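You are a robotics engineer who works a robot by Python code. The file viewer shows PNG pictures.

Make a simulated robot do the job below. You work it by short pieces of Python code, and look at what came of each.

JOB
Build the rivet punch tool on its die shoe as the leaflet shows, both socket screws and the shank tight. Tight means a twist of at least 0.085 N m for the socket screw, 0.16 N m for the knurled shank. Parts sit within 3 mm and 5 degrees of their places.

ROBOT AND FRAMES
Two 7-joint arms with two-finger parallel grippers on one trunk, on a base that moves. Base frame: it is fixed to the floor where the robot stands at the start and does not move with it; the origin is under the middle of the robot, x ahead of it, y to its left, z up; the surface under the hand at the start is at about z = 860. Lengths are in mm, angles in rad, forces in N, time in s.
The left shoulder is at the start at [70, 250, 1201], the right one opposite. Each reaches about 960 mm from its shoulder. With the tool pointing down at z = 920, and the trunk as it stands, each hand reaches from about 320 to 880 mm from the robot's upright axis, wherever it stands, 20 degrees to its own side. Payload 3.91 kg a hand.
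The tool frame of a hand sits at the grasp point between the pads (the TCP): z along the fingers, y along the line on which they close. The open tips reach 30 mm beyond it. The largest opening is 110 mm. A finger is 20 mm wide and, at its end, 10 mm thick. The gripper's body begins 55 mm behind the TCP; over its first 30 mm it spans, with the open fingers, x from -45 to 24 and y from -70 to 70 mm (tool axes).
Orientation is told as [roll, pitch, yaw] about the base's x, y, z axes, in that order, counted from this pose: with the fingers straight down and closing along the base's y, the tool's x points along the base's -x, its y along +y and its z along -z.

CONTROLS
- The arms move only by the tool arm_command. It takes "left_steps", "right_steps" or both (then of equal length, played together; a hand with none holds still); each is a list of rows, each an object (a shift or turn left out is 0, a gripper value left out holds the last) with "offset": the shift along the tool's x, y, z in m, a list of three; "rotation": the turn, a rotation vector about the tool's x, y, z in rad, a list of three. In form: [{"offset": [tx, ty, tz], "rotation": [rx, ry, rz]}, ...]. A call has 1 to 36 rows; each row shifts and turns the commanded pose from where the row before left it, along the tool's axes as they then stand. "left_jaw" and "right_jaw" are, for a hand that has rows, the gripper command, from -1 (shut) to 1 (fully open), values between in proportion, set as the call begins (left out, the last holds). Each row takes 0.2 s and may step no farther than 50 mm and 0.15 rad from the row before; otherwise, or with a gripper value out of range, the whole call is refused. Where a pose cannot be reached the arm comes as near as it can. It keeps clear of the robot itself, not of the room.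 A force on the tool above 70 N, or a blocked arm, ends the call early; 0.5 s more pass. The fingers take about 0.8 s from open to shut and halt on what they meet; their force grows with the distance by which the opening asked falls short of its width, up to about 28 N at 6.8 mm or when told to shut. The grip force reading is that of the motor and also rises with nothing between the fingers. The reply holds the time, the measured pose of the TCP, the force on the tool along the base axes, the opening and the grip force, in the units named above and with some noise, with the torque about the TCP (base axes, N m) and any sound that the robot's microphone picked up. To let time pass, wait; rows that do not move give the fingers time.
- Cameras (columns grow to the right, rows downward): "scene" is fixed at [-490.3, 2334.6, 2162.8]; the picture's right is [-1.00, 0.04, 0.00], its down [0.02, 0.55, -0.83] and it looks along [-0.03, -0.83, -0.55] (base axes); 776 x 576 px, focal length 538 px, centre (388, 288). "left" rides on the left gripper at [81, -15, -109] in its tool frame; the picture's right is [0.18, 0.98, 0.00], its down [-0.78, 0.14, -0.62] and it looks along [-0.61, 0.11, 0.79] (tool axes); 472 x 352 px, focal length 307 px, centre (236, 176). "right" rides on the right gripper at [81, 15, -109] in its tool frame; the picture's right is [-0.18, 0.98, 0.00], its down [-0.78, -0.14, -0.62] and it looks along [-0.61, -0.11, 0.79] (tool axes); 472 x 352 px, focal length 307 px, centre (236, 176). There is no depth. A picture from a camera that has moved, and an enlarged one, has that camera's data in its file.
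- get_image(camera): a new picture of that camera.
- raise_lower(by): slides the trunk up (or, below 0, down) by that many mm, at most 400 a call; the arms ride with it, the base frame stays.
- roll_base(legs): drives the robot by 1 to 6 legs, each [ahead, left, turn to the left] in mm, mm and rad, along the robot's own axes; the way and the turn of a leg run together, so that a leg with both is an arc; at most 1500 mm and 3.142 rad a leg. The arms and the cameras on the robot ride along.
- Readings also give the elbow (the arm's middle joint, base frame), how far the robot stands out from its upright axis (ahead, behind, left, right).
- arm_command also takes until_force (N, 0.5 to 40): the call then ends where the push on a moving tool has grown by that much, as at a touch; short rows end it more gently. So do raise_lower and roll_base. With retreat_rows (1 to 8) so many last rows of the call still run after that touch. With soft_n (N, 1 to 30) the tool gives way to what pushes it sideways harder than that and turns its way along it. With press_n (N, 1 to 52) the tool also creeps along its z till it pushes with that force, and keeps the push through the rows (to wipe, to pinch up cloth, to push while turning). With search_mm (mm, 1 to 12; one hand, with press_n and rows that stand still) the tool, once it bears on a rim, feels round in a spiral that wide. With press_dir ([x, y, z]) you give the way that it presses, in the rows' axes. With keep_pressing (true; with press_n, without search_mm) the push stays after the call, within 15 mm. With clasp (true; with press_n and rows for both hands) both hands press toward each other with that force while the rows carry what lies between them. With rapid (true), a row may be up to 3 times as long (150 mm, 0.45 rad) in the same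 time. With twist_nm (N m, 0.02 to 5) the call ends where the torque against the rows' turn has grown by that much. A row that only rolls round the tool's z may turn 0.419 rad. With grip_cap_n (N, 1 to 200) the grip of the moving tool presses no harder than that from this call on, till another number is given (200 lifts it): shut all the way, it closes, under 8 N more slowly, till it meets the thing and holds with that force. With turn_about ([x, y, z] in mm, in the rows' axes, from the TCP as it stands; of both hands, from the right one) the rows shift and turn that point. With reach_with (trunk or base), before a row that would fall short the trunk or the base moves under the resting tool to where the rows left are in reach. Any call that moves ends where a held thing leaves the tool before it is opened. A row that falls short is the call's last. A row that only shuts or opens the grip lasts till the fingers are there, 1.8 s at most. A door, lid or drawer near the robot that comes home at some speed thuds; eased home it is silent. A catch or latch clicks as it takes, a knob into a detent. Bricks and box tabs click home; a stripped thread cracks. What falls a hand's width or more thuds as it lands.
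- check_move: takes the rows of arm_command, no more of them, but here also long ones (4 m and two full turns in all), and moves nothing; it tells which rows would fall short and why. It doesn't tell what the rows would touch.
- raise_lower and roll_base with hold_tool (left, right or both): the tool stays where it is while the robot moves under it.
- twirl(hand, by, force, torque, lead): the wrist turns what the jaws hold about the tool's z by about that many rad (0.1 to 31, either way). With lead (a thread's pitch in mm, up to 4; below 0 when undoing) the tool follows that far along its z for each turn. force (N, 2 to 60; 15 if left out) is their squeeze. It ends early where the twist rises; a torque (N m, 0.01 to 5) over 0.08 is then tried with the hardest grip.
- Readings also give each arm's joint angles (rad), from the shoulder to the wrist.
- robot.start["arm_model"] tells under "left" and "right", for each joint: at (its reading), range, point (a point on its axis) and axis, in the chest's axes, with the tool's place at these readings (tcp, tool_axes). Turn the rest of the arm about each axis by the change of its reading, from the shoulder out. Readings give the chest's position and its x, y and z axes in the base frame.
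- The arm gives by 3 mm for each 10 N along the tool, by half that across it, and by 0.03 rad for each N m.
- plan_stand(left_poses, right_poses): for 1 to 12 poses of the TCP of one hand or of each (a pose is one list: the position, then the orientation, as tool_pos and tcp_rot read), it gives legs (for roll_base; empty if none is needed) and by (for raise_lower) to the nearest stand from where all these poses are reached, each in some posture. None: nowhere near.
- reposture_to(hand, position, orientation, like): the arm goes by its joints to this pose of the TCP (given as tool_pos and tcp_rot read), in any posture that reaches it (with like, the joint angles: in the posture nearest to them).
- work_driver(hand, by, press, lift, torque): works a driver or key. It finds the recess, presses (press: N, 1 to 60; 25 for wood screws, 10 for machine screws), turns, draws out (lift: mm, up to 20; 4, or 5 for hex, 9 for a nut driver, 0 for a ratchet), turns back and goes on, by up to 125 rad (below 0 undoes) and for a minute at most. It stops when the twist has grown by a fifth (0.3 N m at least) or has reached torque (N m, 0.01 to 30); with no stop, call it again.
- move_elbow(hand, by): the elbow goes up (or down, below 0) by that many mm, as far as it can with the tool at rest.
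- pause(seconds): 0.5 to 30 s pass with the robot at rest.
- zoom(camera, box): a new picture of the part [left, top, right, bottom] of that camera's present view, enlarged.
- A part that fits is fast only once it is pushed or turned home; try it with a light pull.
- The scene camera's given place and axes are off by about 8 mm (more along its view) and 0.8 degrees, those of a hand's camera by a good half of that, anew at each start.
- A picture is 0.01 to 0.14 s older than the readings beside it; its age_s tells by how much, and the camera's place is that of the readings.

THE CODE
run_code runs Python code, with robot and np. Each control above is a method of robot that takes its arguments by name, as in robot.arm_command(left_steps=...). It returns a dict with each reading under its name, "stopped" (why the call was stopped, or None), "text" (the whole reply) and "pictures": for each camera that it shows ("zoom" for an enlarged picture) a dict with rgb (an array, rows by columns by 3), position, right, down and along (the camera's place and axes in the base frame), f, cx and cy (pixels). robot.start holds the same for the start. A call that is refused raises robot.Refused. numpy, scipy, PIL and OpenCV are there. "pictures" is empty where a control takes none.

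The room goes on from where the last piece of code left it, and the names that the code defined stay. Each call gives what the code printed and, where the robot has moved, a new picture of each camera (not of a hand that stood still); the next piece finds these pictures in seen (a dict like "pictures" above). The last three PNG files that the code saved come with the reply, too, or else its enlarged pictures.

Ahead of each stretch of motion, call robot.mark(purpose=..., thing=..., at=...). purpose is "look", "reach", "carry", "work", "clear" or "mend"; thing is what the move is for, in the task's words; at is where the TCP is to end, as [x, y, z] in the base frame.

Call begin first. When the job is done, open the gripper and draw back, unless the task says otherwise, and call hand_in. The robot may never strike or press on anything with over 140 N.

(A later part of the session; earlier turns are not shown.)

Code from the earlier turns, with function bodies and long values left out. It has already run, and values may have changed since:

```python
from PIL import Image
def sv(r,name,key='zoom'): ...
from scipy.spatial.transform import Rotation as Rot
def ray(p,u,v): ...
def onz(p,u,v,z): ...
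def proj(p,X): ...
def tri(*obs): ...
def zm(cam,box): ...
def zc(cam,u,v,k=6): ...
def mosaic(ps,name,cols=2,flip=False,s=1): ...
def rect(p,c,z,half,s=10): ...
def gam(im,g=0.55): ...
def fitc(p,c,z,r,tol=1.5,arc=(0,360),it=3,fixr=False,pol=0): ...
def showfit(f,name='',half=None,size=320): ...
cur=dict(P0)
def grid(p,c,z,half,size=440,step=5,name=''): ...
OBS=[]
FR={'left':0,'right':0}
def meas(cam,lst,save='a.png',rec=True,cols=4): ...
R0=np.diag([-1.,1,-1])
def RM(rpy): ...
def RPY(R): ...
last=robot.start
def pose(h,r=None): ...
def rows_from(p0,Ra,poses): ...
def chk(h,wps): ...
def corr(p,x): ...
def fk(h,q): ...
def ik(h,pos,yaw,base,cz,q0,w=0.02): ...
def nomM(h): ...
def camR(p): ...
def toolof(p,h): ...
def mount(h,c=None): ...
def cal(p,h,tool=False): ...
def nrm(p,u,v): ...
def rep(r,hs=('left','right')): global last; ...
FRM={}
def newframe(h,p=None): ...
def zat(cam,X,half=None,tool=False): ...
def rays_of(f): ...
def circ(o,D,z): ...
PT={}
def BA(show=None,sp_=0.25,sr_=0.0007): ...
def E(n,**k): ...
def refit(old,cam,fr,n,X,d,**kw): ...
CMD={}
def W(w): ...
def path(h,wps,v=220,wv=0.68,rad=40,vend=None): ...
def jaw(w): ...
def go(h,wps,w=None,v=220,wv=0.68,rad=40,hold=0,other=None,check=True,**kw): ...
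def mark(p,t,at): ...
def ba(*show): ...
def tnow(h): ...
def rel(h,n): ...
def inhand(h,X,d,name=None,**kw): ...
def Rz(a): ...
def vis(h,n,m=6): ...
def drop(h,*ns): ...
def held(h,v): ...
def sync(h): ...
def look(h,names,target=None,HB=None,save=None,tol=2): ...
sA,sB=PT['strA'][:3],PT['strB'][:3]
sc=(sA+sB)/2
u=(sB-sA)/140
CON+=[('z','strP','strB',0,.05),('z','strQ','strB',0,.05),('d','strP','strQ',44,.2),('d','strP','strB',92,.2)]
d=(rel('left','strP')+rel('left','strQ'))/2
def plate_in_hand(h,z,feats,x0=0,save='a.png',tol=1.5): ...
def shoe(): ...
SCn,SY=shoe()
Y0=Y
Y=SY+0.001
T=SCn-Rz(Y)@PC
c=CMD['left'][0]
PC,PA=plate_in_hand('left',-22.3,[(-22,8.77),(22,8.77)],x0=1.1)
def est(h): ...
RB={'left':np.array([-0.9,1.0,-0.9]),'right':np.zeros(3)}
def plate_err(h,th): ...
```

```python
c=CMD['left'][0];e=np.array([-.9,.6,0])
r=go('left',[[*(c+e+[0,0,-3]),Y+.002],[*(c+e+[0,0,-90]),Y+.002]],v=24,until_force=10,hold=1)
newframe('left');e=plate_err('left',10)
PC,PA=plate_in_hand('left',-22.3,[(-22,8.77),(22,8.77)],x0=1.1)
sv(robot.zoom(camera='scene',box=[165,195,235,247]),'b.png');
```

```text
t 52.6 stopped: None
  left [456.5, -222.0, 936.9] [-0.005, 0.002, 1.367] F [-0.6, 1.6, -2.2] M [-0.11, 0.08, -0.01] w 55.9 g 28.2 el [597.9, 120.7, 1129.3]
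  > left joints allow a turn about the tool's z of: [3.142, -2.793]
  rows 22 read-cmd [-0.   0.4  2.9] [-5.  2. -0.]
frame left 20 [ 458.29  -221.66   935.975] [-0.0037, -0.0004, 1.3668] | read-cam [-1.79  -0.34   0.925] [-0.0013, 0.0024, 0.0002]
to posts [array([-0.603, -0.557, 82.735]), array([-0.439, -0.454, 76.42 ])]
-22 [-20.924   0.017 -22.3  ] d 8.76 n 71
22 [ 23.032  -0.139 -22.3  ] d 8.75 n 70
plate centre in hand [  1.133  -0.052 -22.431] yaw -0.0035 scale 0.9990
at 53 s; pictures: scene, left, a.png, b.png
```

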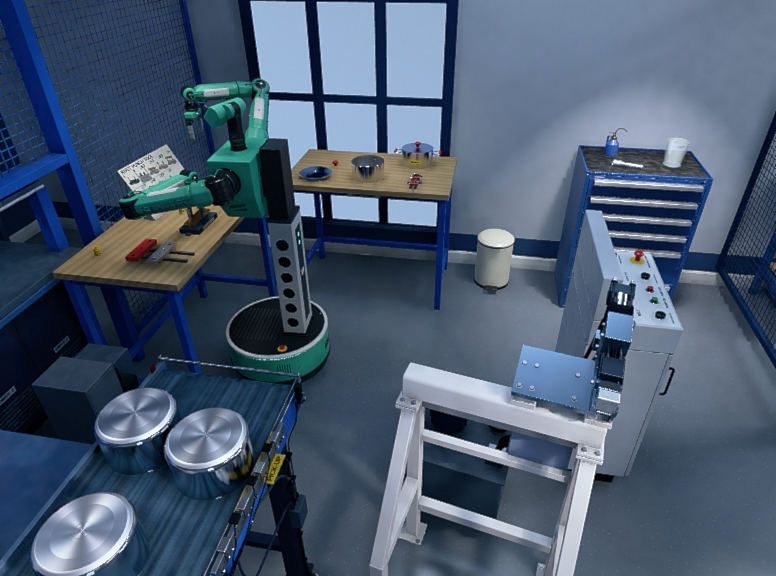

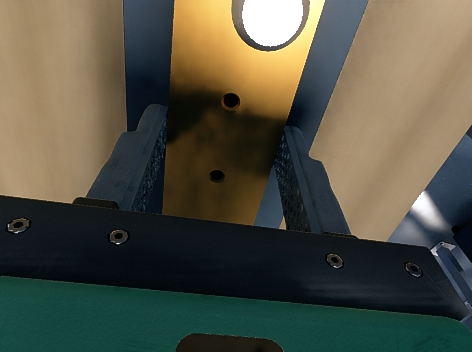

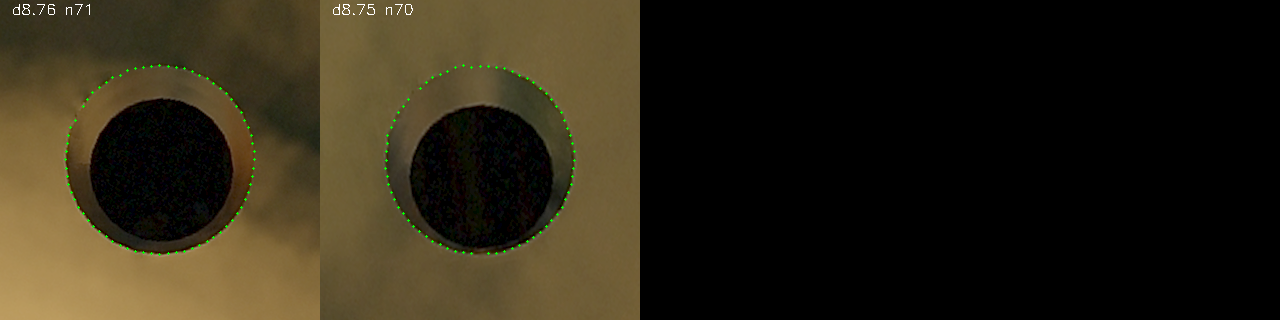

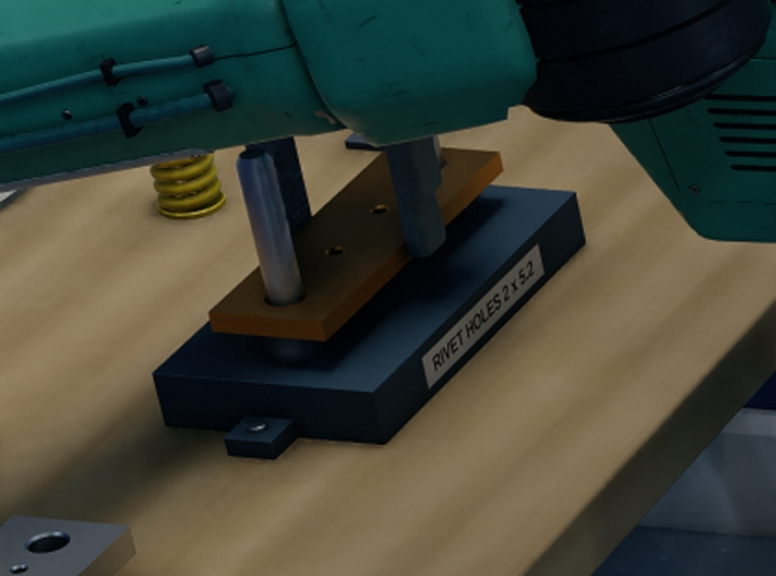

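```python
c=CMD['left'][0]
mark('clear','stripper plate',c+[0,0,50])
r=go('left',[],w=70)
b=PT['sprL'][:3];print(b,PT['sprR'])
mark('reach','first spring',[b[0],b[1],910])
r=go('left',[[c[0],c[1],990,Y],[545,-215,1000,Y],[b[0],b[1],990,Y],[b[0],b[1],948,Y]],rad=[25,40,40],hold=1)
newframe('left')
m=meas('left',[E('sprL',tol=2)],'a.png')
```

```text
t 53.6 stopped: None
  left [456.3, -222.3, 937.3] [-0.005, 0.002, 1.367] F [0.4, 0.3, -0.7] M [0.02, 0.02, -0.02] w 69.8 g 0.1 el [600.7, 119.8, 1130.1]
  > left joints allow a turn about the tool's z of: [3.142, -2.793]
  rows 1 read-cmd [-0.2  0.1  3.3] [-5.  2. -0.]
[860.604  65.935 902.666] [ 585.736 -361.862  902.666   15.794]
t 57.0 stopped: None
  left [860.9, 67.4, 949.1] [-0.003, 0.002, 1.367] F [-0.1, 0.4, -0.1] M [0.0, 0.0, 0.0] w 69.8 g 0.0 el [559.7, 298.7, 1157.8]
  > left joints allow a turn about the tool's z of: [1.92, -4.014]
  rows 16 read-cmd [0.3 1.5 1.1] [-3.  2.  2.]
frame left 21 [860.152  67.524 949.683] [-0.0014, 0.0012, 1.3662] | read-cam [ 0.748 -0.124 -0.583] [-0.0016, 0.0008, 0.0008]
sprL     [862.147  67.154 902.666] d 30.96 n 45 rms 0.026
at 57 s; pictures: scene, left, a.png
```

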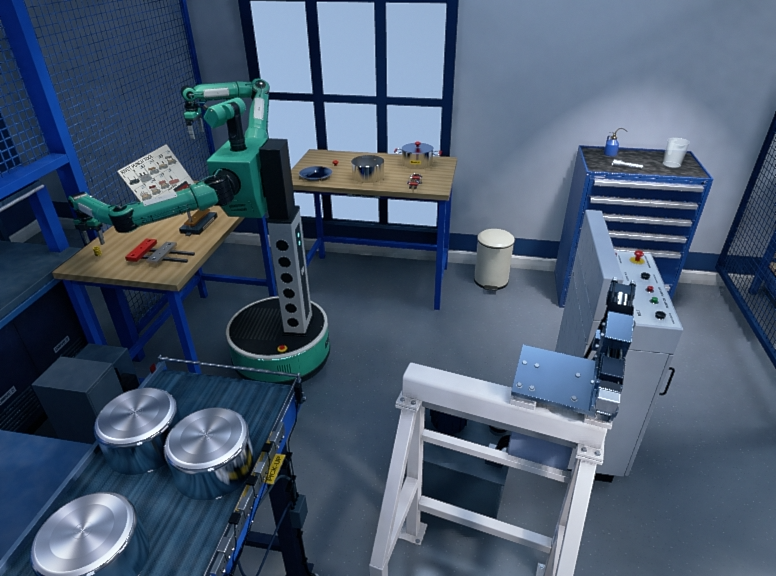

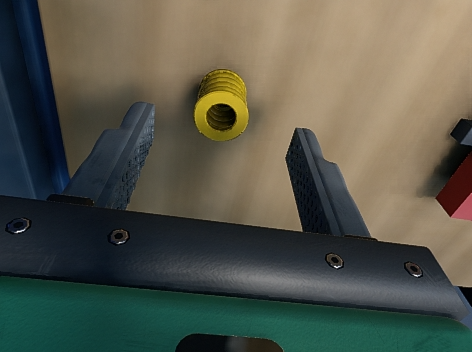

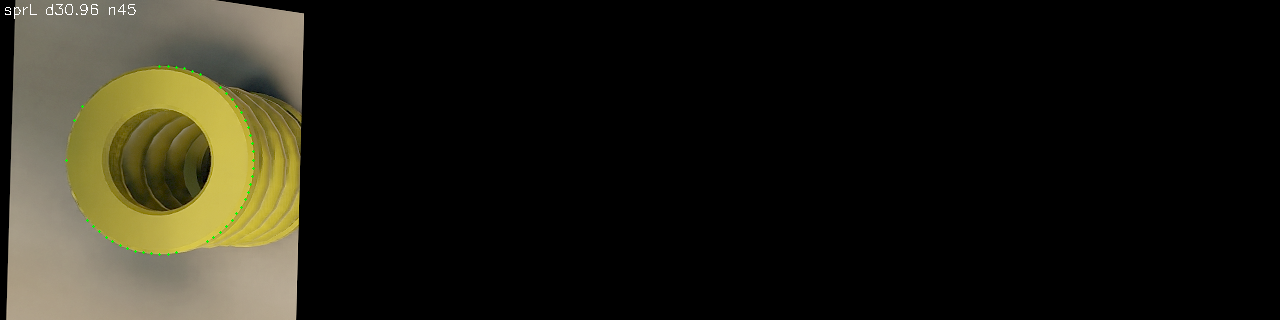

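```python
drop('left','sprL')
m=meas('left',[('foot',[862,68,861],31.5,dict(tol=2,arc=(195,325))),('top',[861.9,67.3,902.67],30.6,dict(tol=.5)),('in',[861.9,67.3,902.67],18,dict(tol=.7))],'b.png',rec=False)
o=cur['left']['position'];ft,tp=m['foot'],m['top']
k=(np.linalg.norm(ft['c'][:2]-o[:2])-ft['r'])/(np.linalg.norm(tp['c'][:2]-o[:2])-tp['r'])
Xs=o+(tp['c']-o)*k;print('top',Xs,'d',2*tp['r']*k,'inner',2*m['in']['r']*k)
SD=2*tp['r']*k
d=Xs-toolof(cur['left'],'left')[0];print(d)
assert 894<Xs[2]<904
T=CMD['left'][0]+d*[.8,.8,1]+[0,0,6]
r=go('left',[[*T,Y]],v=80,w=44)
r=go('left',[],w=0)
newframe('left')
f=inhand('left',[0,0,-6],SD,tol=1.5);mosaic([showfit(f)],'a.png',1)
```

```text
foot     [862.548  70.668 861.   ] d 32.42 n 63 rms 0.024
top      [862.156  67.14  902.67 ] d 30.96 n 49 rms 0.028
in       [862.153  67.161 902.67 ] d 16.90 n 71 rms 0.014
top [862.544  70.622 895.73 ] d 32.326875240585295 inner 17.646664604704114
[  2.392   3.097 -53.953]
t 58.4 stopped: None
  left [862.2, 70.1, 899.2] [-0.006, 0.0, 1.367] F [0.1, -0.6, -0.4] M [0.0, 0.01, 0.0] w 43.9 g 0.1 el [562.7, 292.1, 1136.8]
  > left joints allow a turn about the tool's z of: [1.92, -4.014]
  rows 5 read-cmd [-0.3  1.7 -0.8] [-6.  0.  2.]
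t 59.0 stopped: None
  left [862.0, 69.9, 899.2] [-0.005, 0.0, 1.367] F [-0.2, 0.3, 0.0] M [-0.01, 0.01, -0.02] w 31.0 g 28.1 el [562.7, 292.1, 1136.8]
  > left joints allow a turn about the tool's z of: [1.92, -4.014]
  rows 1 read-cmd [-0.5  1.5 -0.8] [-5.  0.  2.]
frame left 22 [863.216  68.728 902.044] [-0.0051, -0.0015, 1.3674] | read-cam [-1.216  1.172 -2.844] [0.0001, 0.0015, -0.0004]
in hand (fwd,left,up): [ 1.157  0.13  -6.   ] d 32.59 n 40 by size [ 0.499  0.05  -5.048]
at 59 s; pictures: scene, left, b.png, a.png
```

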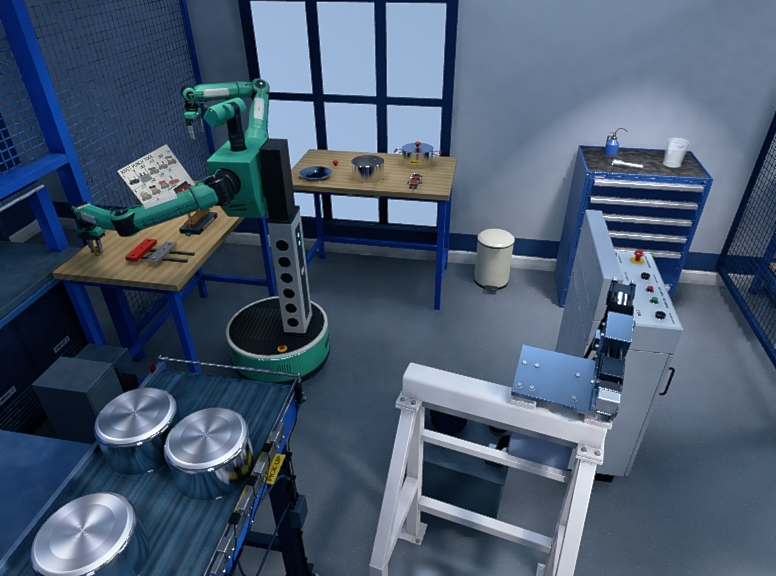

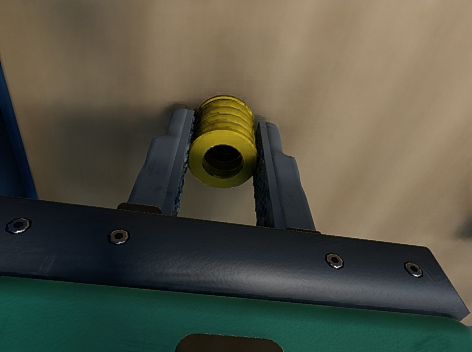

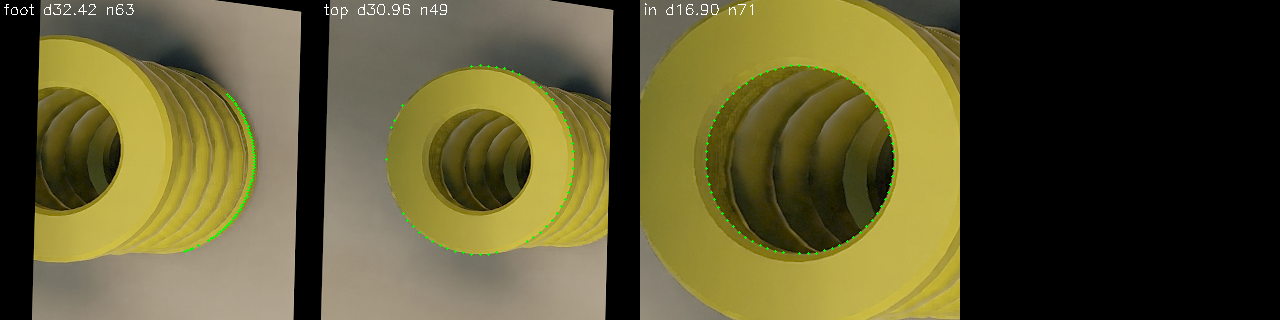

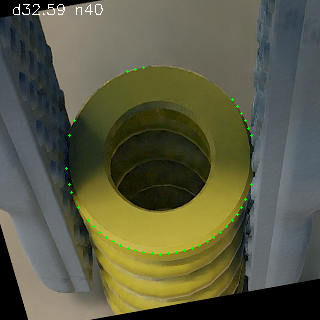

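```python
CON.append(('z','sprR','strB',25.5,.7))
OBS[:]=[o for o in OBS if o[0]!='sprL']
HB=[0.2,0,-40.3]
T=PT['topL'][:3]-Rz(Y)@HB
mark('carry','first spring',[T[0],T[1],955])
c=CMD['left'][0]
r=go('left',[[c[0],c[1],970,Y],[T[0]+110,T[1]+60,1050,Y],[T[0],T[1],1050,Y],[T[0],T[1],1034,Y]],rad=[35,50,20],hold=2)
newframe('left')
def togo(h,n,HB):
    t,R=est(h);d=(PT[n][:3] if isinstance(n,str) else n)-(t+R@R0@np.array(HB));print('to go (pose)',d);return d
d=togo('left','topL',HB)
m=meas('left',[('B',[*PT['topL'][:2],915],19.03,dict(tol=2,fixr=True,arc=(170,350)))],'a.png',rec=False)
t,R=toolof(cur['left'],'left');print('to go (picture)',m['B']['c']-(t+R@R0@HB))
```

```text
t 62.7 stopped: None
  left [470.2, -154.0, 1034.5] [-0.003, -0.001, 1.366] F [0.3, -0.1, -0.7] M [0.0, -0.02, 0.0] w 31.0 g 27.9 el [599.6, 190.1, 1194.9]
  > left joints allow a turn about the tool's z of: [3.142, -2.793]
  rows 16 read-cmd [-1.8 -0.4  0.5] [-3. -1.  1.]
frame left 23 [ 470.4   -155.575 1034.739] [-0.0035, -0.0011, 1.3665] | read-cam [-0.2    1.575 -0.239] [0.0005, 0.0001, -0.0005]
to go (pose) [ 1.134  1.658 -7.505]
B        [ 471.464 -153.575  915.   ] d 19.05 n 72 rms 0.026
to go (picture) [  0.876   1.789 -79.44 ]
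at 63 s; pictures: scene, left, a.png
```

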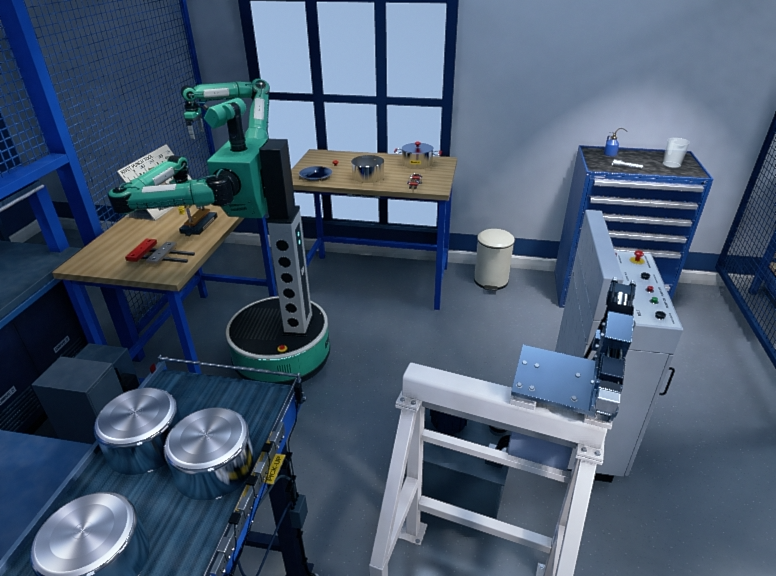

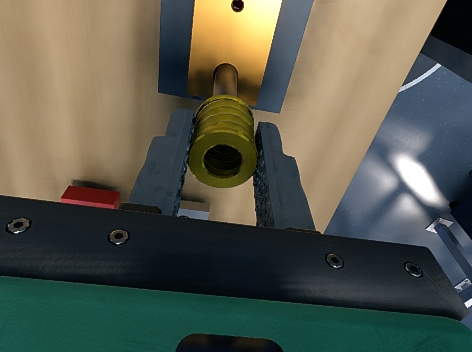

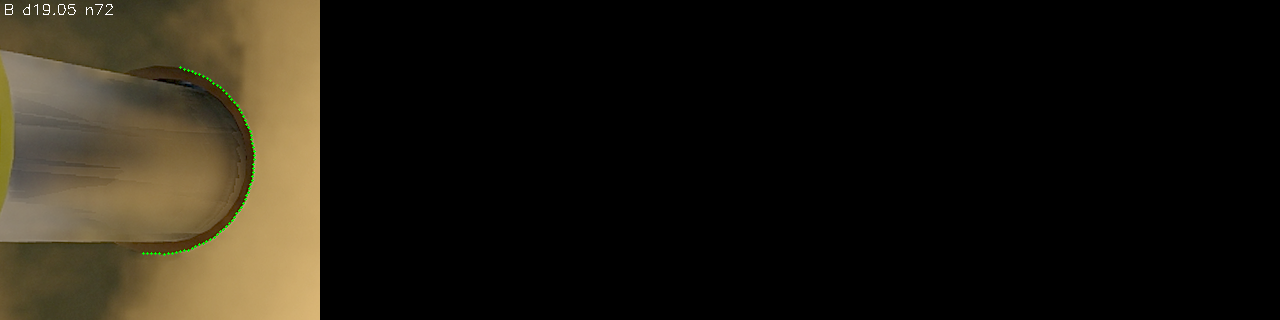

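```python
c=CMD['left'][0];e=np.array([.8,1.4,0])
r=go('left',[[*(c+e+[0,0,-4]),Y],[*(c+e+[0,0,-81.5]),Y]],v=24,until_force=8,hold=1)
newframe('left');d=togo('left',np.r_[PT['topL'][:2],915],HB)
assert abs(d[2])<2.5
c=CMD['left'][0]
mark('clear','first spring',c+[0,0,45])
r=go('left',[],w=48)
g=np.array([550.5,91,884])
mark('reach','punch holder plate',[g[0],g[1],903])
r=go('left',[[c[0],c[1],1005,Y],[c[0]+16,c[1]+75,1010,Y],[g[0],g[1],995,Y],[g[0],g[1],950,Y]],rad=[25,35,35],hold=1,w=70)
newframe('left')
mosaic([grid(cal(zc('left',225,110,1.6),'left'),g,884,100,size=900,step=10)],'a.png',1)
```

```text
t 67.3 stopped: stopped in row 20 (left hand): the force on the tool changed by as much as was asked; the commanded pose now lies on the row's line, as far along as the tool got
  left [470.8, -151.2, 955.0] [-0.003, -0.001, 1.366] F [0.2, 0.4, -0.9] M [-0.03, 0.0, 0.04] w 31.0 g 27.6 el [595.6, 196.5, 1142.9]
  > left joints allow a turn about the tool's z of: [3.142, -2.793]
  > stopped in row 20 (left hand): the force on the tool changed by as much as was asked; the commanded pose now lies on the row's line, as far along as the tool got
  rows 20 read-cmd [-2.   1.   2.5] [-3. -1.  1.]
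frame left 24 [ 471.446 -152.899  955.074] [-0.0031, -0.0027, 1.3659] | read-cam [-0.646  1.699 -0.074] [0.0001, 0.0017, 0.0001]
to go (pose) [ 0.313 -1.113 -0.187]
t 68.1 stopped: None
  left [472.3, -151.6, 953.4] [-0.003, -0.001, 1.366] F [-0.4, -0.8, -0.1] M [0.02, -0.02, -0.02] w 48.3 g 0.0 el [595.6, 196.5, 1142.9]
  > left joints allow a turn about the tool's z of: [3.142, -2.793]
  rows 1 read-cmd [ 1.2  0.4 -1.6] [0. 1. 0.]
t 70.6 stopped: None
  left [552.1, 90.4, 949.1] [-0.002, 0.002, 1.367] F [0.2, 0.4, -0.3] M [-0.02, 0.0, 0.01] w 70.1 g 0.1 el [439.3, 444.2, 1163.5]
  > left joints allow a turn about the tool's z of: [2.443, -3.491]
  rows 11 read-cmd [ 1.6 -0.6 -0.9] [-2.  2.  2.]
frame left 25 [552.707  92.224 949.157] [-0.0011, 0.0003, 1.3667] | read-cam [-0.607 -1.824 -0.057] [-0.0009, 0.0017, 0.0003]
at 71 s; pictures: scene, left, a.png
```

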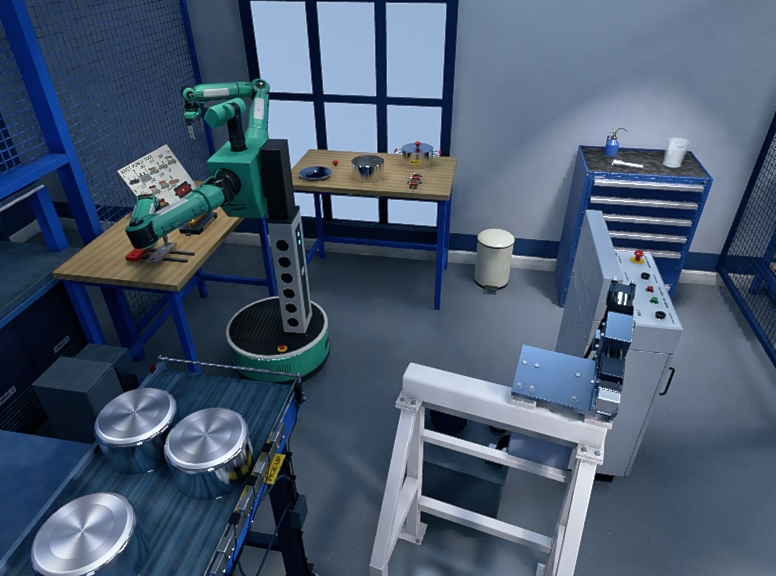

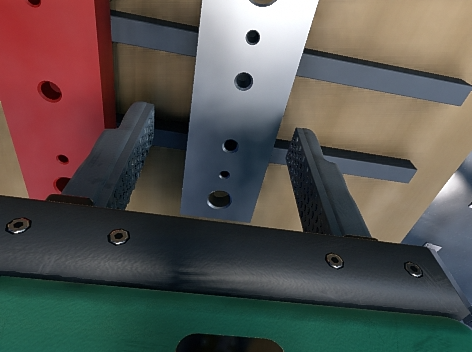

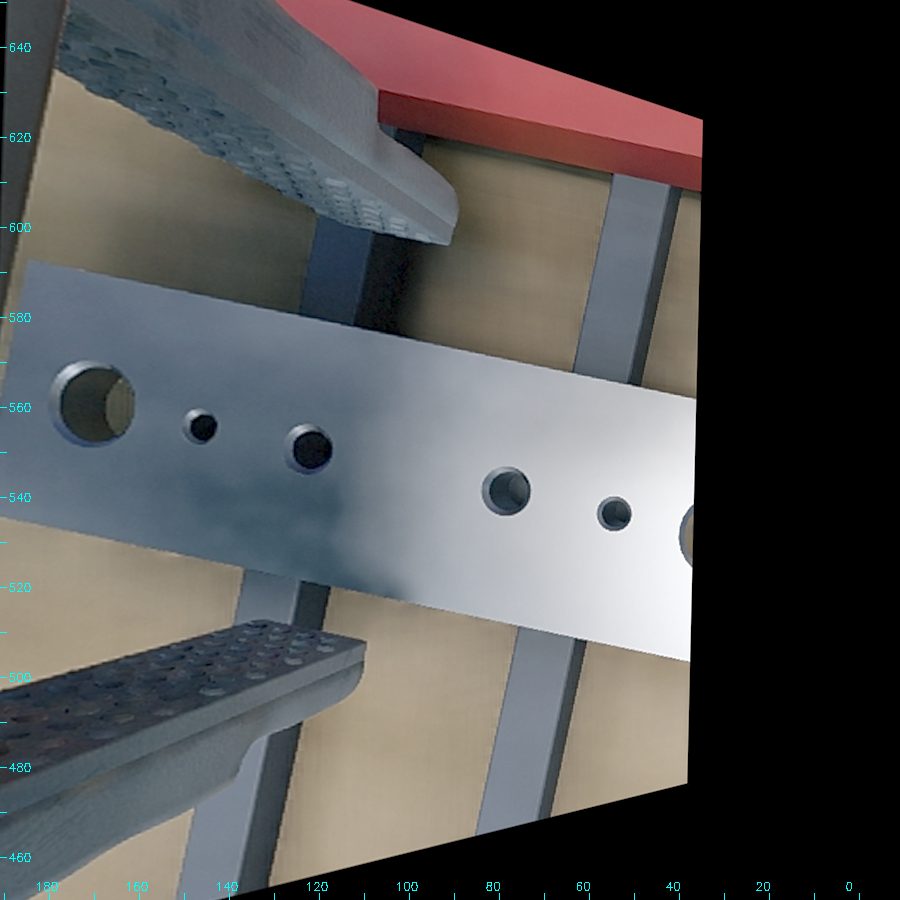

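```python
m=meas('left',[('gryB',[560.9,170.6,884],19.4,dict(tol=.6)),('gryT',[555.8,146.6,884],8,dict(tol=.5)),('gryQ',[550.7,122.6,884],11.1,dict(tol=.5)),('gryP',[541.4,78.6,884],11.1,dict(tol=.5)),('gryS',[536.5,54.6,884],8,dict(tol=.5)),E('redC',tol=1.5,fixr=True)],'a.png')
CON+=[('z',n,'gryB',0,.05) for n in('gryT','gryQ','gryP','gryS')]+[('d','gryP','gryQ',44,.05),('d','gryP','gryB',92,.05)]
ba('gryB','gryT','gryQ','gryP','gryS','redA','redB','redC','sprR','pun1','pun2','shank')
YR=SY-np.pi
chk('right',[[586,-362,1000,YR],[586,-362,902,YR],[443,-290,1050,YR],[443,-290,955,YR],[508,-466,1050,YR],[508,-466,955,YR],[467,-177,1070,YR],[467,-177,1015,YR]])
base=(109.4,-119.2,-0.1275)
q0=np.array(last['right_joint angles'])
for tgt in [(540,-400,1130),(560,-380,1080)]:
  for seed in ([1.676,0.8,-1.325,1.9,-1.524,1.862,0],[1.3,0.9,-1.5,1.9,-1.7,1.5,0]):
    q1,e_,el=ik('right',tgt,YR,base,1199.2,np.array(seed));print(tgt,q1,e_,el)
    for t in np.linspace(0,1,7):
        p_,R,pts=fk('right',q0+(q1-q0)*t);print('  ',(Rz(base[2])@p_+[base[0],base[1],1199]).round(),(Rz(base[2])@R)[:,2].round(2),(Rz(base[2])@pts[3]+[base[0],base[1],1199]).round())
```

```text
gryB     [560.673 170.567 884.   ] d 19.49 n 66 rms 0.025
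gryT     [555.636 146.551 884.   ] d 7.91 n 69 rms 0.019
gryQ     [550.588 122.523 884.   ] d 11.16 n 71 rms 0.020
gryP     [541.334  78.501 884.   ] d 11.12 n 72 rms 0.016
gryS     [536.291  54.5   884.   ] d 7.87 n 72 rms 0.012
redC     [648.429  76.852 896.271] d 12.66 n 72 rms 0.016
cost 76.7 pad [ 9.624  0.881 30.053]
left rot mrad [-8.8  7.8 -2.2] t [-1.83  5.11 -1.2 ] sd [0.7 1.  1.4] [0.26 0.2  0.58]
right rot mrad [ 2.6  2.3 -6.8] t [-1.4   0.31 -3.55] sd [1.4 1.5 1.6] [0.41 0.35 0.67]
 gryB    [560.72 166.1  887.75] d 19.06 sd [0.53 0.49 0.89] 1
 gryP    [541.71  76.08 887.75] d 10.88 sd [0.5  0.49 0.89] 1
 gryQ    [550.81 119.13 887.75] d 10.92 sd [0.51 0.49 0.89] 1
 gryS    [536.75  52.61 887.75] d 7.69 sd [0.5  0.48 0.89] 1
 gryT    [555.77 142.62 887.75] d 7.73 sd [0.52 0.5  0.89] 1
 pun1    [ 499.96 -506.14  933.72] d 12.04 sd [0.56 0.42 1.25] 2
 pun2    [ 508.23 -467.08  933.72] d 12.08 sd [0.54 0.37 1.24] 2
 redA    [633.82   7.03 896.82] d 19.00 sd [0.46 0.38 1.07] 1
 redB    [662.82 143.92 896.82] d 19.03 sd [0.56 0.44 1.07] 1
 redC    [648.31  75.5  896.82] d 12.62 sd [0.5  0.39 1.07] 2
 shank   [ 473.25 -620.72  960.  ] d 21.47 sd [ 5.04  6.55 30.  ] 1
 sprR    [ 588.54 -361.64  896.75] d 31.96 sd [0.55 0.38 1.01] 2
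right right hand would fall short: row 2, 4, 7, 8 (row 2: joint 1, 2 at its end (1 is at the shoulder); short by 11.0 mm and 0.0 rad; another posture of the arm reaches the last pose; with reach_with the robot looks for a place from which the rows are in reach)
(540, -400, 1130) [ 1.627  0.913 -1.292  2.109 -1.366  1.829 -0.263] 0.0017999411032572081 [ 361.041 -709.277 1221.647]
   [ 479. -554. 1261.] [ 0.01 -0.   -1.  ] [ 143. -709. 1419.]
   [ 446. -614. 1230.] [ 0.05  0.11 -0.99] [  89. -743. 1346.]
   [ 439. -627. 1180.] [ 0.06  0.23 -0.97] [  83. -765. 1263.]
   [ 461. -596. 1137.] [ 0.04  0.32 -0.95] [ 123. -774. 1194.]
   [ 495. -536. 1116.] [-0.01  0.33 -0.94] [ 198. -769. 1158.]
   [ 524. -464. 1117.] [-0.04  0.22 -0.97] [ 285. -747. 1168.]
   [ 540. -400. 1130.] [ 0. -0. -1.] [ 361. -709. 1221.]
(540, -400, 1130) [ 1.641  0.915 -1.308  2.109 -1.362  1.82  -0.265] 0.007500106427389657 [ 360.046 -709.703 1224.822]
   [ 479. -554. 1261.] [ 0.01 -0.   -1.  ] [ 143. -709. 1419.]
   [ 446. -614. 1230.] [ 0.05  0.11 -0.99] [  89. -743. 1347.]
   [ 440. -626. 1180.] [ 0.07  0.24 -0.97] [  83. -765. 1264.]
   [ 461. -596. 1137.] [ 0.04  0.32 -0.94] [ 123. -774. 1194.]
   [ 495. -535. 1116.] [-0.01  0.33 -0.94] [ 197. -769. 1159.]
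   [ 524. -463. 1117.] [-0.04  0.22 -0.97] [ 284. -748. 1170.]
   [ 540. -400. 1130.] [ 0.  0. -1.] [ 360. -710. 1225.]
(560, -380, 1080) [ 1.548  0.857 -1.348  2.087 -1.477  1.757 -0.255] 0.0014099066750344457 [ 380.475 -696.517 1199.713]
   [ 479. -554. 1261.] [ 0.01 -0.   -1.  ] [ 143. -709. 1419.]
   [ 450. -618. 1221.] [ 0.05  0.11 -0.99] [  92. -745. 1343.]
   [ 447. -631. 1161.] [ 0.06  0.23 -0.97] [  88. -767. 1257.]
   [ 473. -597. 1109.] [ 0.03  0.32 -0.95] [ 131. -774. 1184.]
   [ 511. -529. 1080.] [-0.02  0.32 -0.95] [ 208. -765. 1144.]
   [ 542. -450. 1074.] [-0.05  0.22 -0.97] [ 299. -740. 1150.]
   [ 560. -380. 1080.] [-0. -0. -1.] [ 380. -697. 1200.]
(560, -380, 1080) [ 1.563  0.859 -1.366  2.087 -1.472  1.746 -0.256] 0.005370361126559206 [ 379.826 -696.975 1203.49 ]
   [ 479. -554. 1261.] [ 0.01 -0.   -1.  ] [ 143. -709. 1419.]
   [ 450. -619. 1221.] [ 0.05  0.11 -0.99] [  91. -745. 1343.]
   [ 448. -631. 1161.] [ 0.06  0.23 -0.97] [  87. -767. 1257.]
   [ 474. -596. 1109.] [ 0.04  0.32 -0.95] [ 131. -774. 1184.]
   [ 511. -528. 1080.] [-0.01  0.33 -0.94] [ 208. -766. 1146.]
   [ 543. -449. 1074.] [-0.04  0.22 -0.97] [ 299. -740. 1152.]
   [ 560. -380. 1080.] [ 0.  0. -1.] [ 380. -697. 1203.]
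at 71 s; pictures: scene, a.png
```

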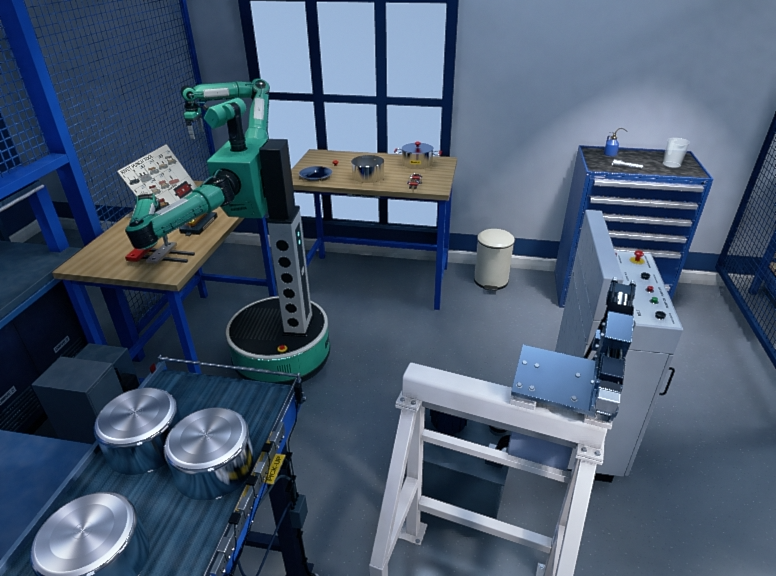

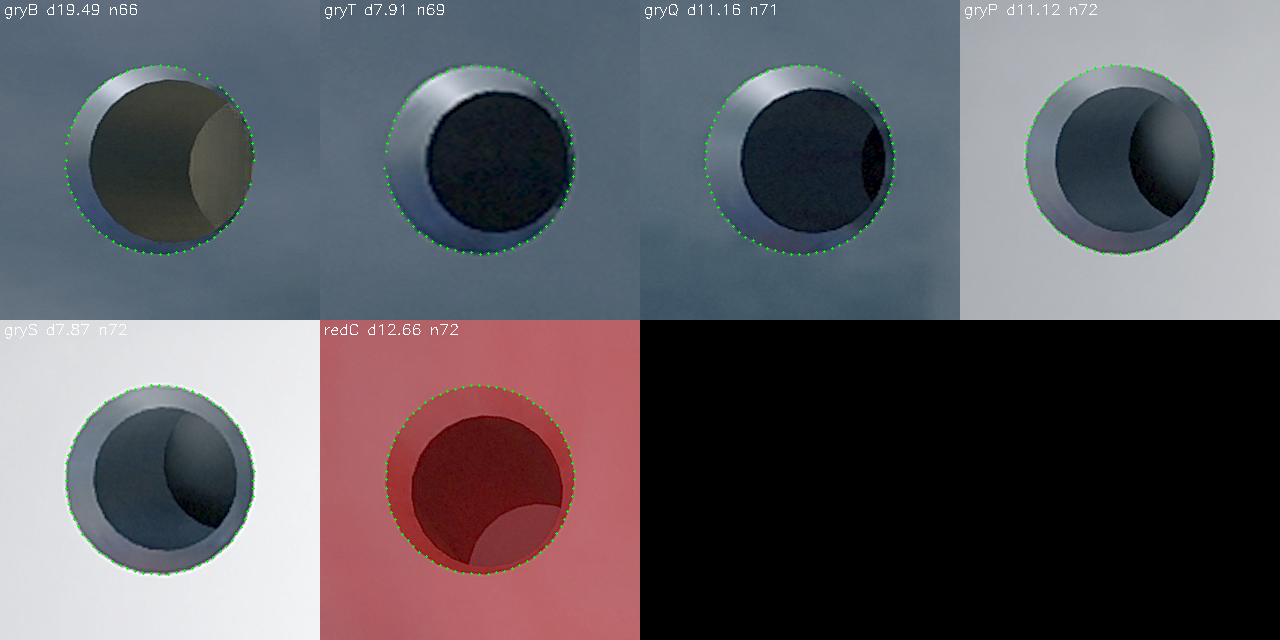

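```python
b=PT['sprR'][:3]
mark('reach','second spring',[b[0],b[1],902])
r=rep(robot.reposture_to(hand='right',position=[565,-378,1080],orientation=[0,0,float(YR)],like=[1.548,0.857,-1.348,2.087,-1.477,1.757,-0.255]),['right'])
print(r['right_joint angles'])
sync('right');newframe('right')
m=meas('right',[E('pun1',tol=2,fixr=True),E('pun2',tol=2,fixr=True),E('sprR',tol=2)],'a.png')
Image.fromarray(gam(np.asarray(zat('right',PT['pun1'][:3]+[0,-10,-20],70)['rgb']))).save('b.png')
```

```text
t 75.5 stopped: None
  right [565.0, -378.3, 1079.6] [-0.002, -0.004, -1.777] F [0.0, 0.5, -0.2] M [-0.02, 0.01, 0.03] w 109.8 g 0.0 el [386.4, -694.7, 1192.7]
[1.52, 0.845, -1.312, 2.084, -1.494, 1.778, -0.248]
frame right 2 [ 564.678 -377.62  1079.983] [-0.0014, -0.002, -1.7787] | read-cam [ 0.322 -0.68  -0.383] [-0.0006, -0.002, 0.0017]
pun1     [ 498.819 -505.226  933.725] d 11.93 n 64 rms 0.037
pun2     [ 507.169 -466.146  933.717] d 11.95 n 57 rms 0.038
sprR     [ 587.011 -361.388  896.752] d 32.09 n 53 rms 0.031
at 76 s; pictures: scene, right, a.png, b.png
```

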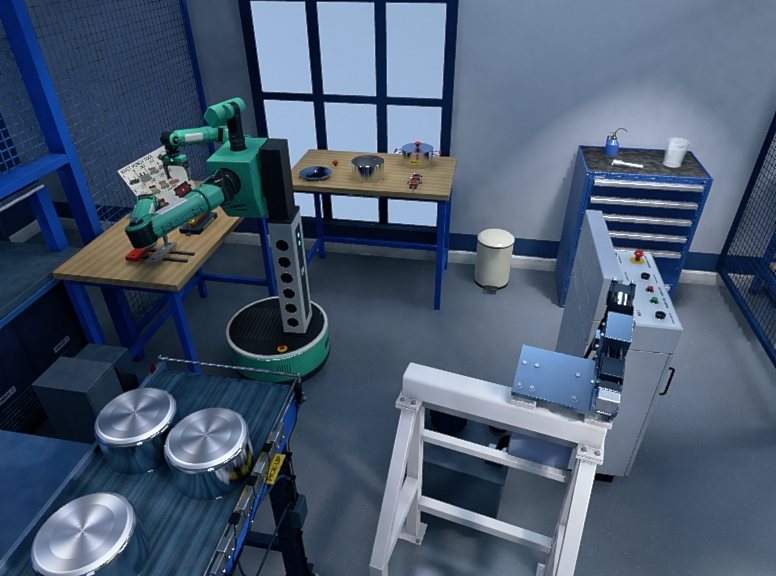

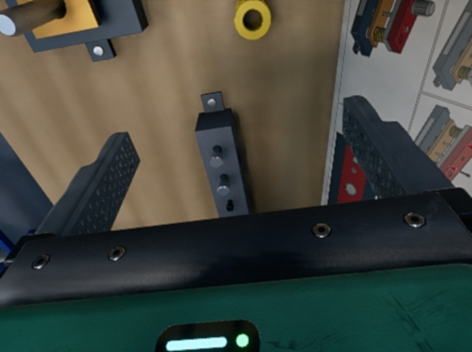

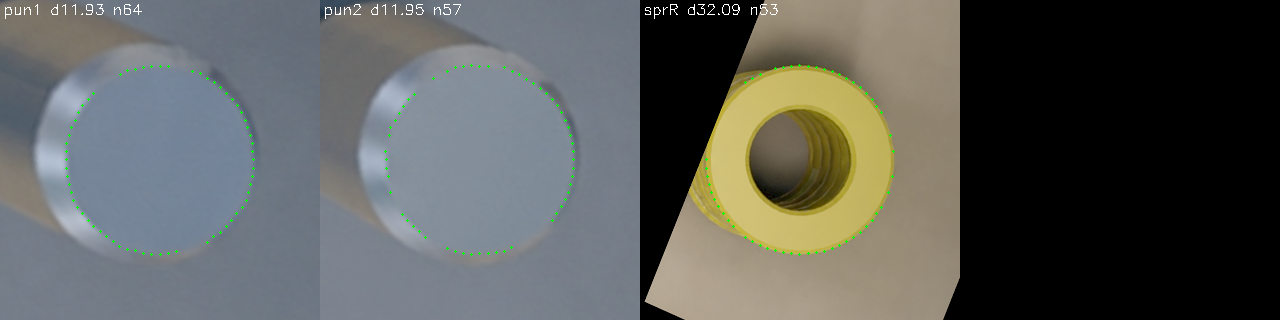

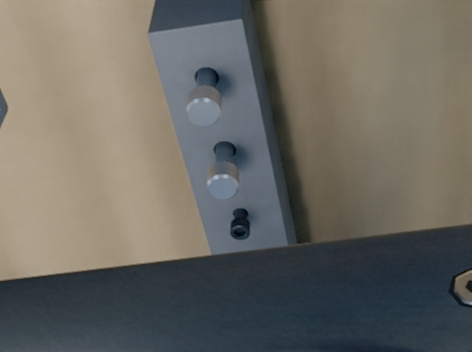

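```python
m=meas('right',[E('topR',tol=2,fixr=True)],'b.png')
ba('sprR','pun1','pun2','topR')
dl=(rel('left','gryP')+rel('left','gryQ'))/2;print(dl)
GY=float(np.arctan2(*(PT['gryB']-PT['gryS'])[[1,0]]));print(GY)
TL=CMD['left'][0]+dl+[0,0,13]
b=PT['sprR'][:3]
mark('reach','second spring',[b[0],b[1],902])
r=go('right',[[b[0],b[1],990,YR],[b[0],b[1],942,YR]],w=56,hold=1,other=dict(wps=[[*(TL+[0,0,32]),GY],[*TL,GY]],v=70))
newframe('right');newframe('left')
m=meas('right',[E('sprR',tol=2)],'a.png')
PC,PA=plate_in_hand('left',-13,[(-46,7.7),(-22,10.9),(22,10.9)],save='c.png',tol=2)
```

```text
topR     [ 443.128 -289.251  981.165] d 11.65 n 46 rms 0.012
cost 84.9 pad [ 9.619  0.86  30.052]
left rot mrad [-8.9  7.5 -1.9] t [-1.79  5.15 -1.14] sd [0.7 1.  1.4] [0.25 0.2  0.56]
right rot mrad [ 2.1  3.1 -7.4] t [-1.55  0.18 -3.56] sd [1.3 1.3 1.5] [0.37 0.33 0.62]
 pun1    [ 499.67 -505.96  933.77] d 11.99 sd [0.4  0.37 0.69] 3
 pun2    [ 507.93 -466.9   933.76] d 12.02 sd [0.36 0.33 0.69] 3
 sprR    [ 587.68 -361.72  897.86] d 31.94 sd [0.33 0.32 0.76] 3
 topR    [ 443.28 -290.1   980.97] d 11.58 sd [0.22 0.21 0.59] 7
[ -6.778   6.331 -61.261]
1.3623270698362835
t 77.7 stopped: None
  right [589.7, -361.1, 942.3] [-0.004, -0.004, -1.777] F [0.5, 0.6, 0.1] M [0.0, 0.04, 0.03] w 56.1 g 0.1 el [395.6, -680.6, 1129.3]
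  left [543.7, 97.8, 901.9] [-0.002, 0.002, 1.367] F [-0.4, 0.5, -1.0] M [0.02, 0.04, 0.0] w 70.1 g 0.0 el [432.4, 447.9, 1146.9]
  > left joints allow a turn about the tool's z of: [2.443, -3.491]
  > right joints allow a turn about the tool's z of: [3.316, -2.618]
  rows 7 read-cmd [2.  0.6 0.3] [-4. -4.  0.]
  rows 7 read-cmd [-0.   0.5  0.2] [-2.  2.  5.]
frame right 3 [ 587.679 -360.975  943.192] [-0.0012, -0.0034, -1.7785] | read-cam [ 2.021 -0.125 -0.892] [-0.0028, -0.0006, 0.0015]
frame left 26 [545.108  97.413 900.877] [-0.0035, 0.0009, 1.3671] | read-cam [-1.408  0.387  1.023] [0.0015, 0.0011, -0.0001]
sprR     [ 586.348 -360.439  897.862] d 31.68 n 45 rms 0.028
-46 [-45.355  -0.166 -13.   ] d 7.72 n 72
-22 [-21.325  -0.268 -13.   ] d 10.91 n 71
22 [ 22.772  -0.451 -13.   ] d 10.93 n 68
plate centre in hand [  0.574  -0.377 -12.765] yaw -0.0042 scale 1.0019
at 78 s; pictures: scene, right, left, b.png, a.png, c.png
```

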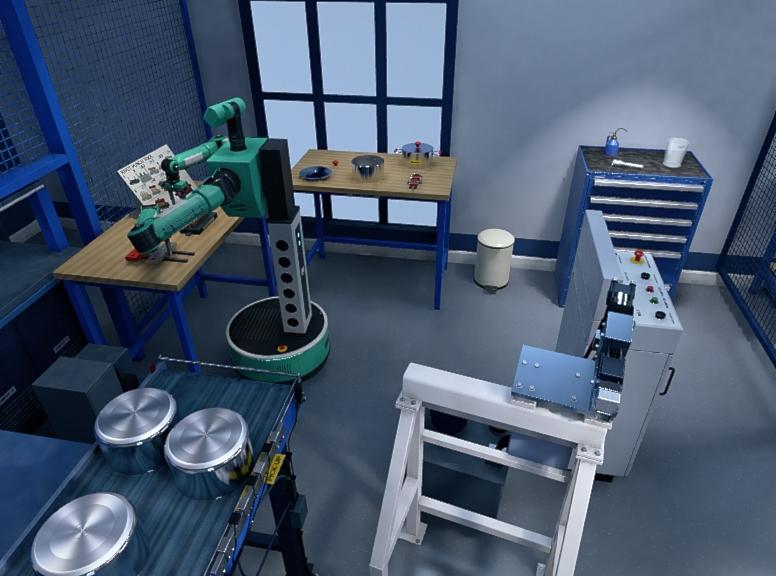

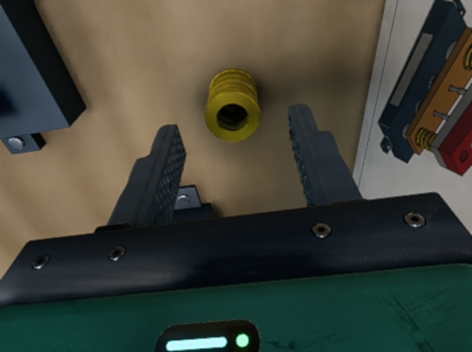

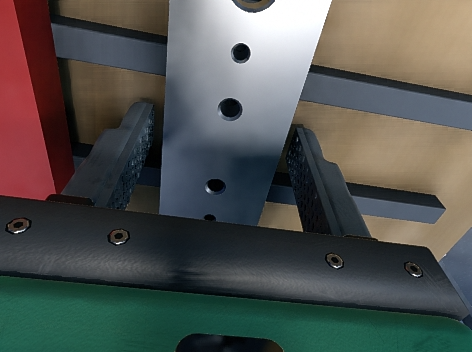

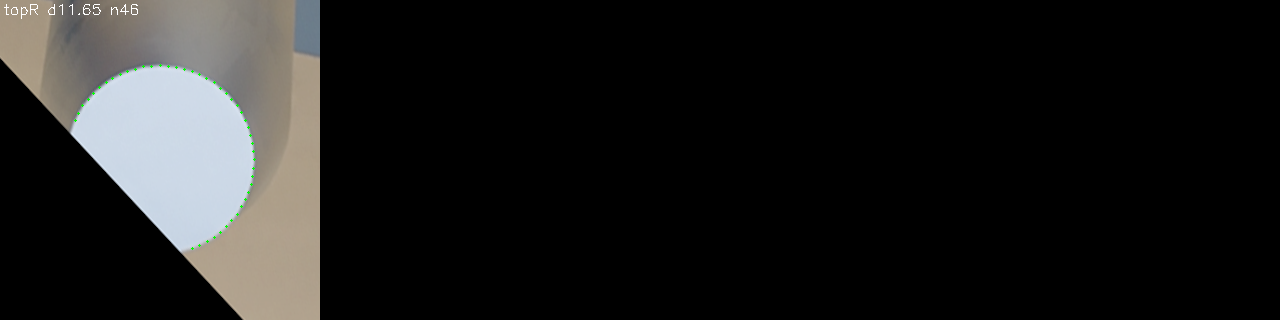

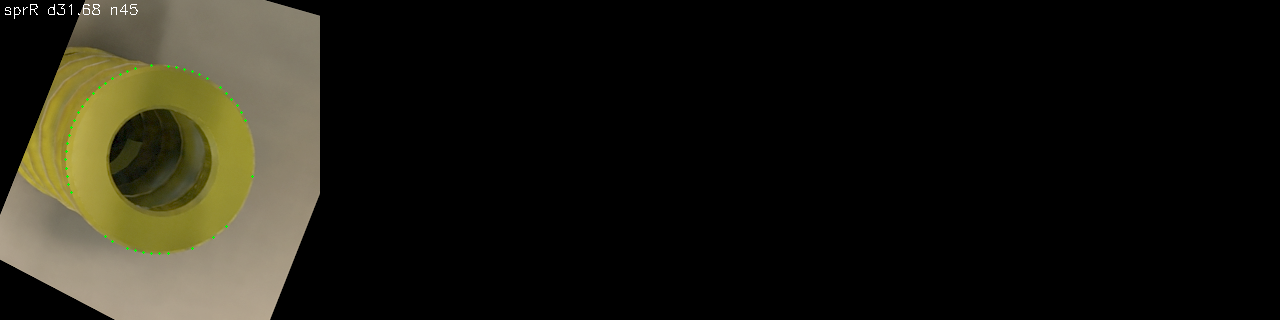

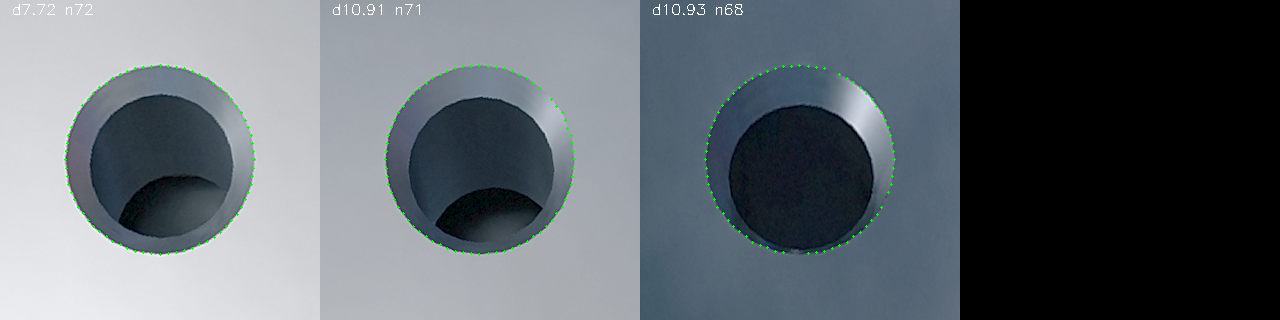

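```python
ba('sprR')
d=rel('right','sprR');print(d)
T=CMD['right'][0]+d+[0,0,4.5]
r=go('right',[[*T,YR]],v=80,w=44)
r=rep(robot.arm_command(left_steps=[{'offset':[0,0,0]}],right_steps=[{'offset':[0,0,0]}],left_jaw=-1,right_jaw=-1))
newframe('right');zg=est('right')[0][2]
assert 28<r['right_width']<34
f=inhand('right',[0,0,-5],32,tol=1.5)
T=PT['topR'][:3]
mark('carry','second spring',[T[0],T[1],956])
c=CMD['right'][0]
r=go('right',[[c[0],c[1],990,YR],[T[0]+70,T[1]-35,1045,YR],[T[0],T[1],1045,YR],[T[0],T[1],1029,YR]],rad=[45,40,20],hold=2)
newframe('right')
f=inhand('right',[0,0,-5],32,tol=1.5);mosaic([showfit(f)],'b.png',1)
HB=[f['Xs'][0],f['Xs'][1],861-zg];print(HB)
d=togo('right','topR',HB)
m=meas('right',[('A',[*PT['topR'][:2],915],19.03,dict(tol=2,fixr=True,arc=(-15,160)))],'a.png',rec=False)
t,R=toolof(cur['right'],'right');print('to go (picture)',m['A']['c']-(t+R@R0@HB))
```

```text
cost 91.2 pad [ 9.617  0.85  30.052]
left rot mrad [-8.9  7.6 -1.8] t [-1.81  5.17 -1.11] sd [0.7 1.  1.4] [0.24 0.2  0.55]
right rot mrad [ 2.1  3.3 -7.3] t [-1.62  0.24 -3.55] sd [1.3 1.3 1.5] [0.36 0.32 0.61]
 sprR    [ 587.47 -361.58  897.82] d 31.86 sd [0.29 0.3  0.72] 4
[ -1.392   0.231 -45.902]
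t 79.1 stopped: None
  right [587.5, -361.7, 899.8] [0.003, -0.003, -1.777] F [-0.7, -0.1, 0.1] M [-0.01, 0.0, 0.01] w 44.3 g 0.1 el [388.1, -677.0, 1115.3]
  > right joints allow a turn about the tool's z of: [3.316, -2.618]
  rows 5 read-cmd [ 1.2 -0.2 -0.8] [ 3. -3.  0.]
t 80.1 stopped: None
  left [543.6, 98.2, 902.0] [0.0, 0.002, 1.367] F [0.2, -0.1, 0.4] M [-0.25, -0.17, 0.0] w 55.6 g 27.9 el [430.3, 447.4, 1146.9]
  right [587.2, -361.7, 899.9] [0.001, -0.003, -1.777] F [-0.5, -1.4, 0.2] M [0.0, 0.0, -0.02] w 31.4 g 28.1 el [388.1, -677.0, 1115.3]
  > left joints allow a turn about the tool's z of: [2.443, -3.491]
  > right joints allow a turn about the tool's z of: [3.316, -2.618]
frame right 4 [ 584.461 -362.369  899.05 ] [0.0029, -0.0024, -1.7781] | read-cam [2.739 0.669 0.85 ] [-0.0019, -0.0006, 0.0011]
in hand (fwd,left,up): [ 0.463 -0.2   -5.   ] d 30.91 n 59 by size [ 3.283 -0.732 -9.151]
t 82.2 stopped: None
  right [443.6, -289.7, 1029.1] [0.0, 0.005, -1.777] F [-0.3, 0.7, -1.0] M [0.0, 0.0, 0.02] w 31.4 g 28.5 el [426.2, -656.2, 1167.8]
  > right joints allow a turn about the tool's z of: [2.793, -3.142]
  rows 10 read-cmd [0.4 0.3 0.1] [0. 5. 0.]
frame right 5 [ 442.215 -290.96  1028.964] [-0.0011, 0.0019, -1.7771] | read-cam [1.385 1.26  0.136] [0.0011, 0.0031, 0.0001]
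in hand (fwd,left,up): [ 0.449 -0.24  -5.   ] d 30.96 n 54 by size [ 3.143 -0.75  -8.967]
[np.float64(3.14326881191856), np.float64(-0.7501873329365001), np.float64(-38.47497968478092)]
to go (pose) [ 1.641  3.104 -9.568]
A        [ 441.46  -289.754  915.   ] d 18.87 n 68 rms 0.026
to go (picture) [  0.648   4.05  -75.483]
at 82 s; pictures: scene, right, left, b.png, a.png
```

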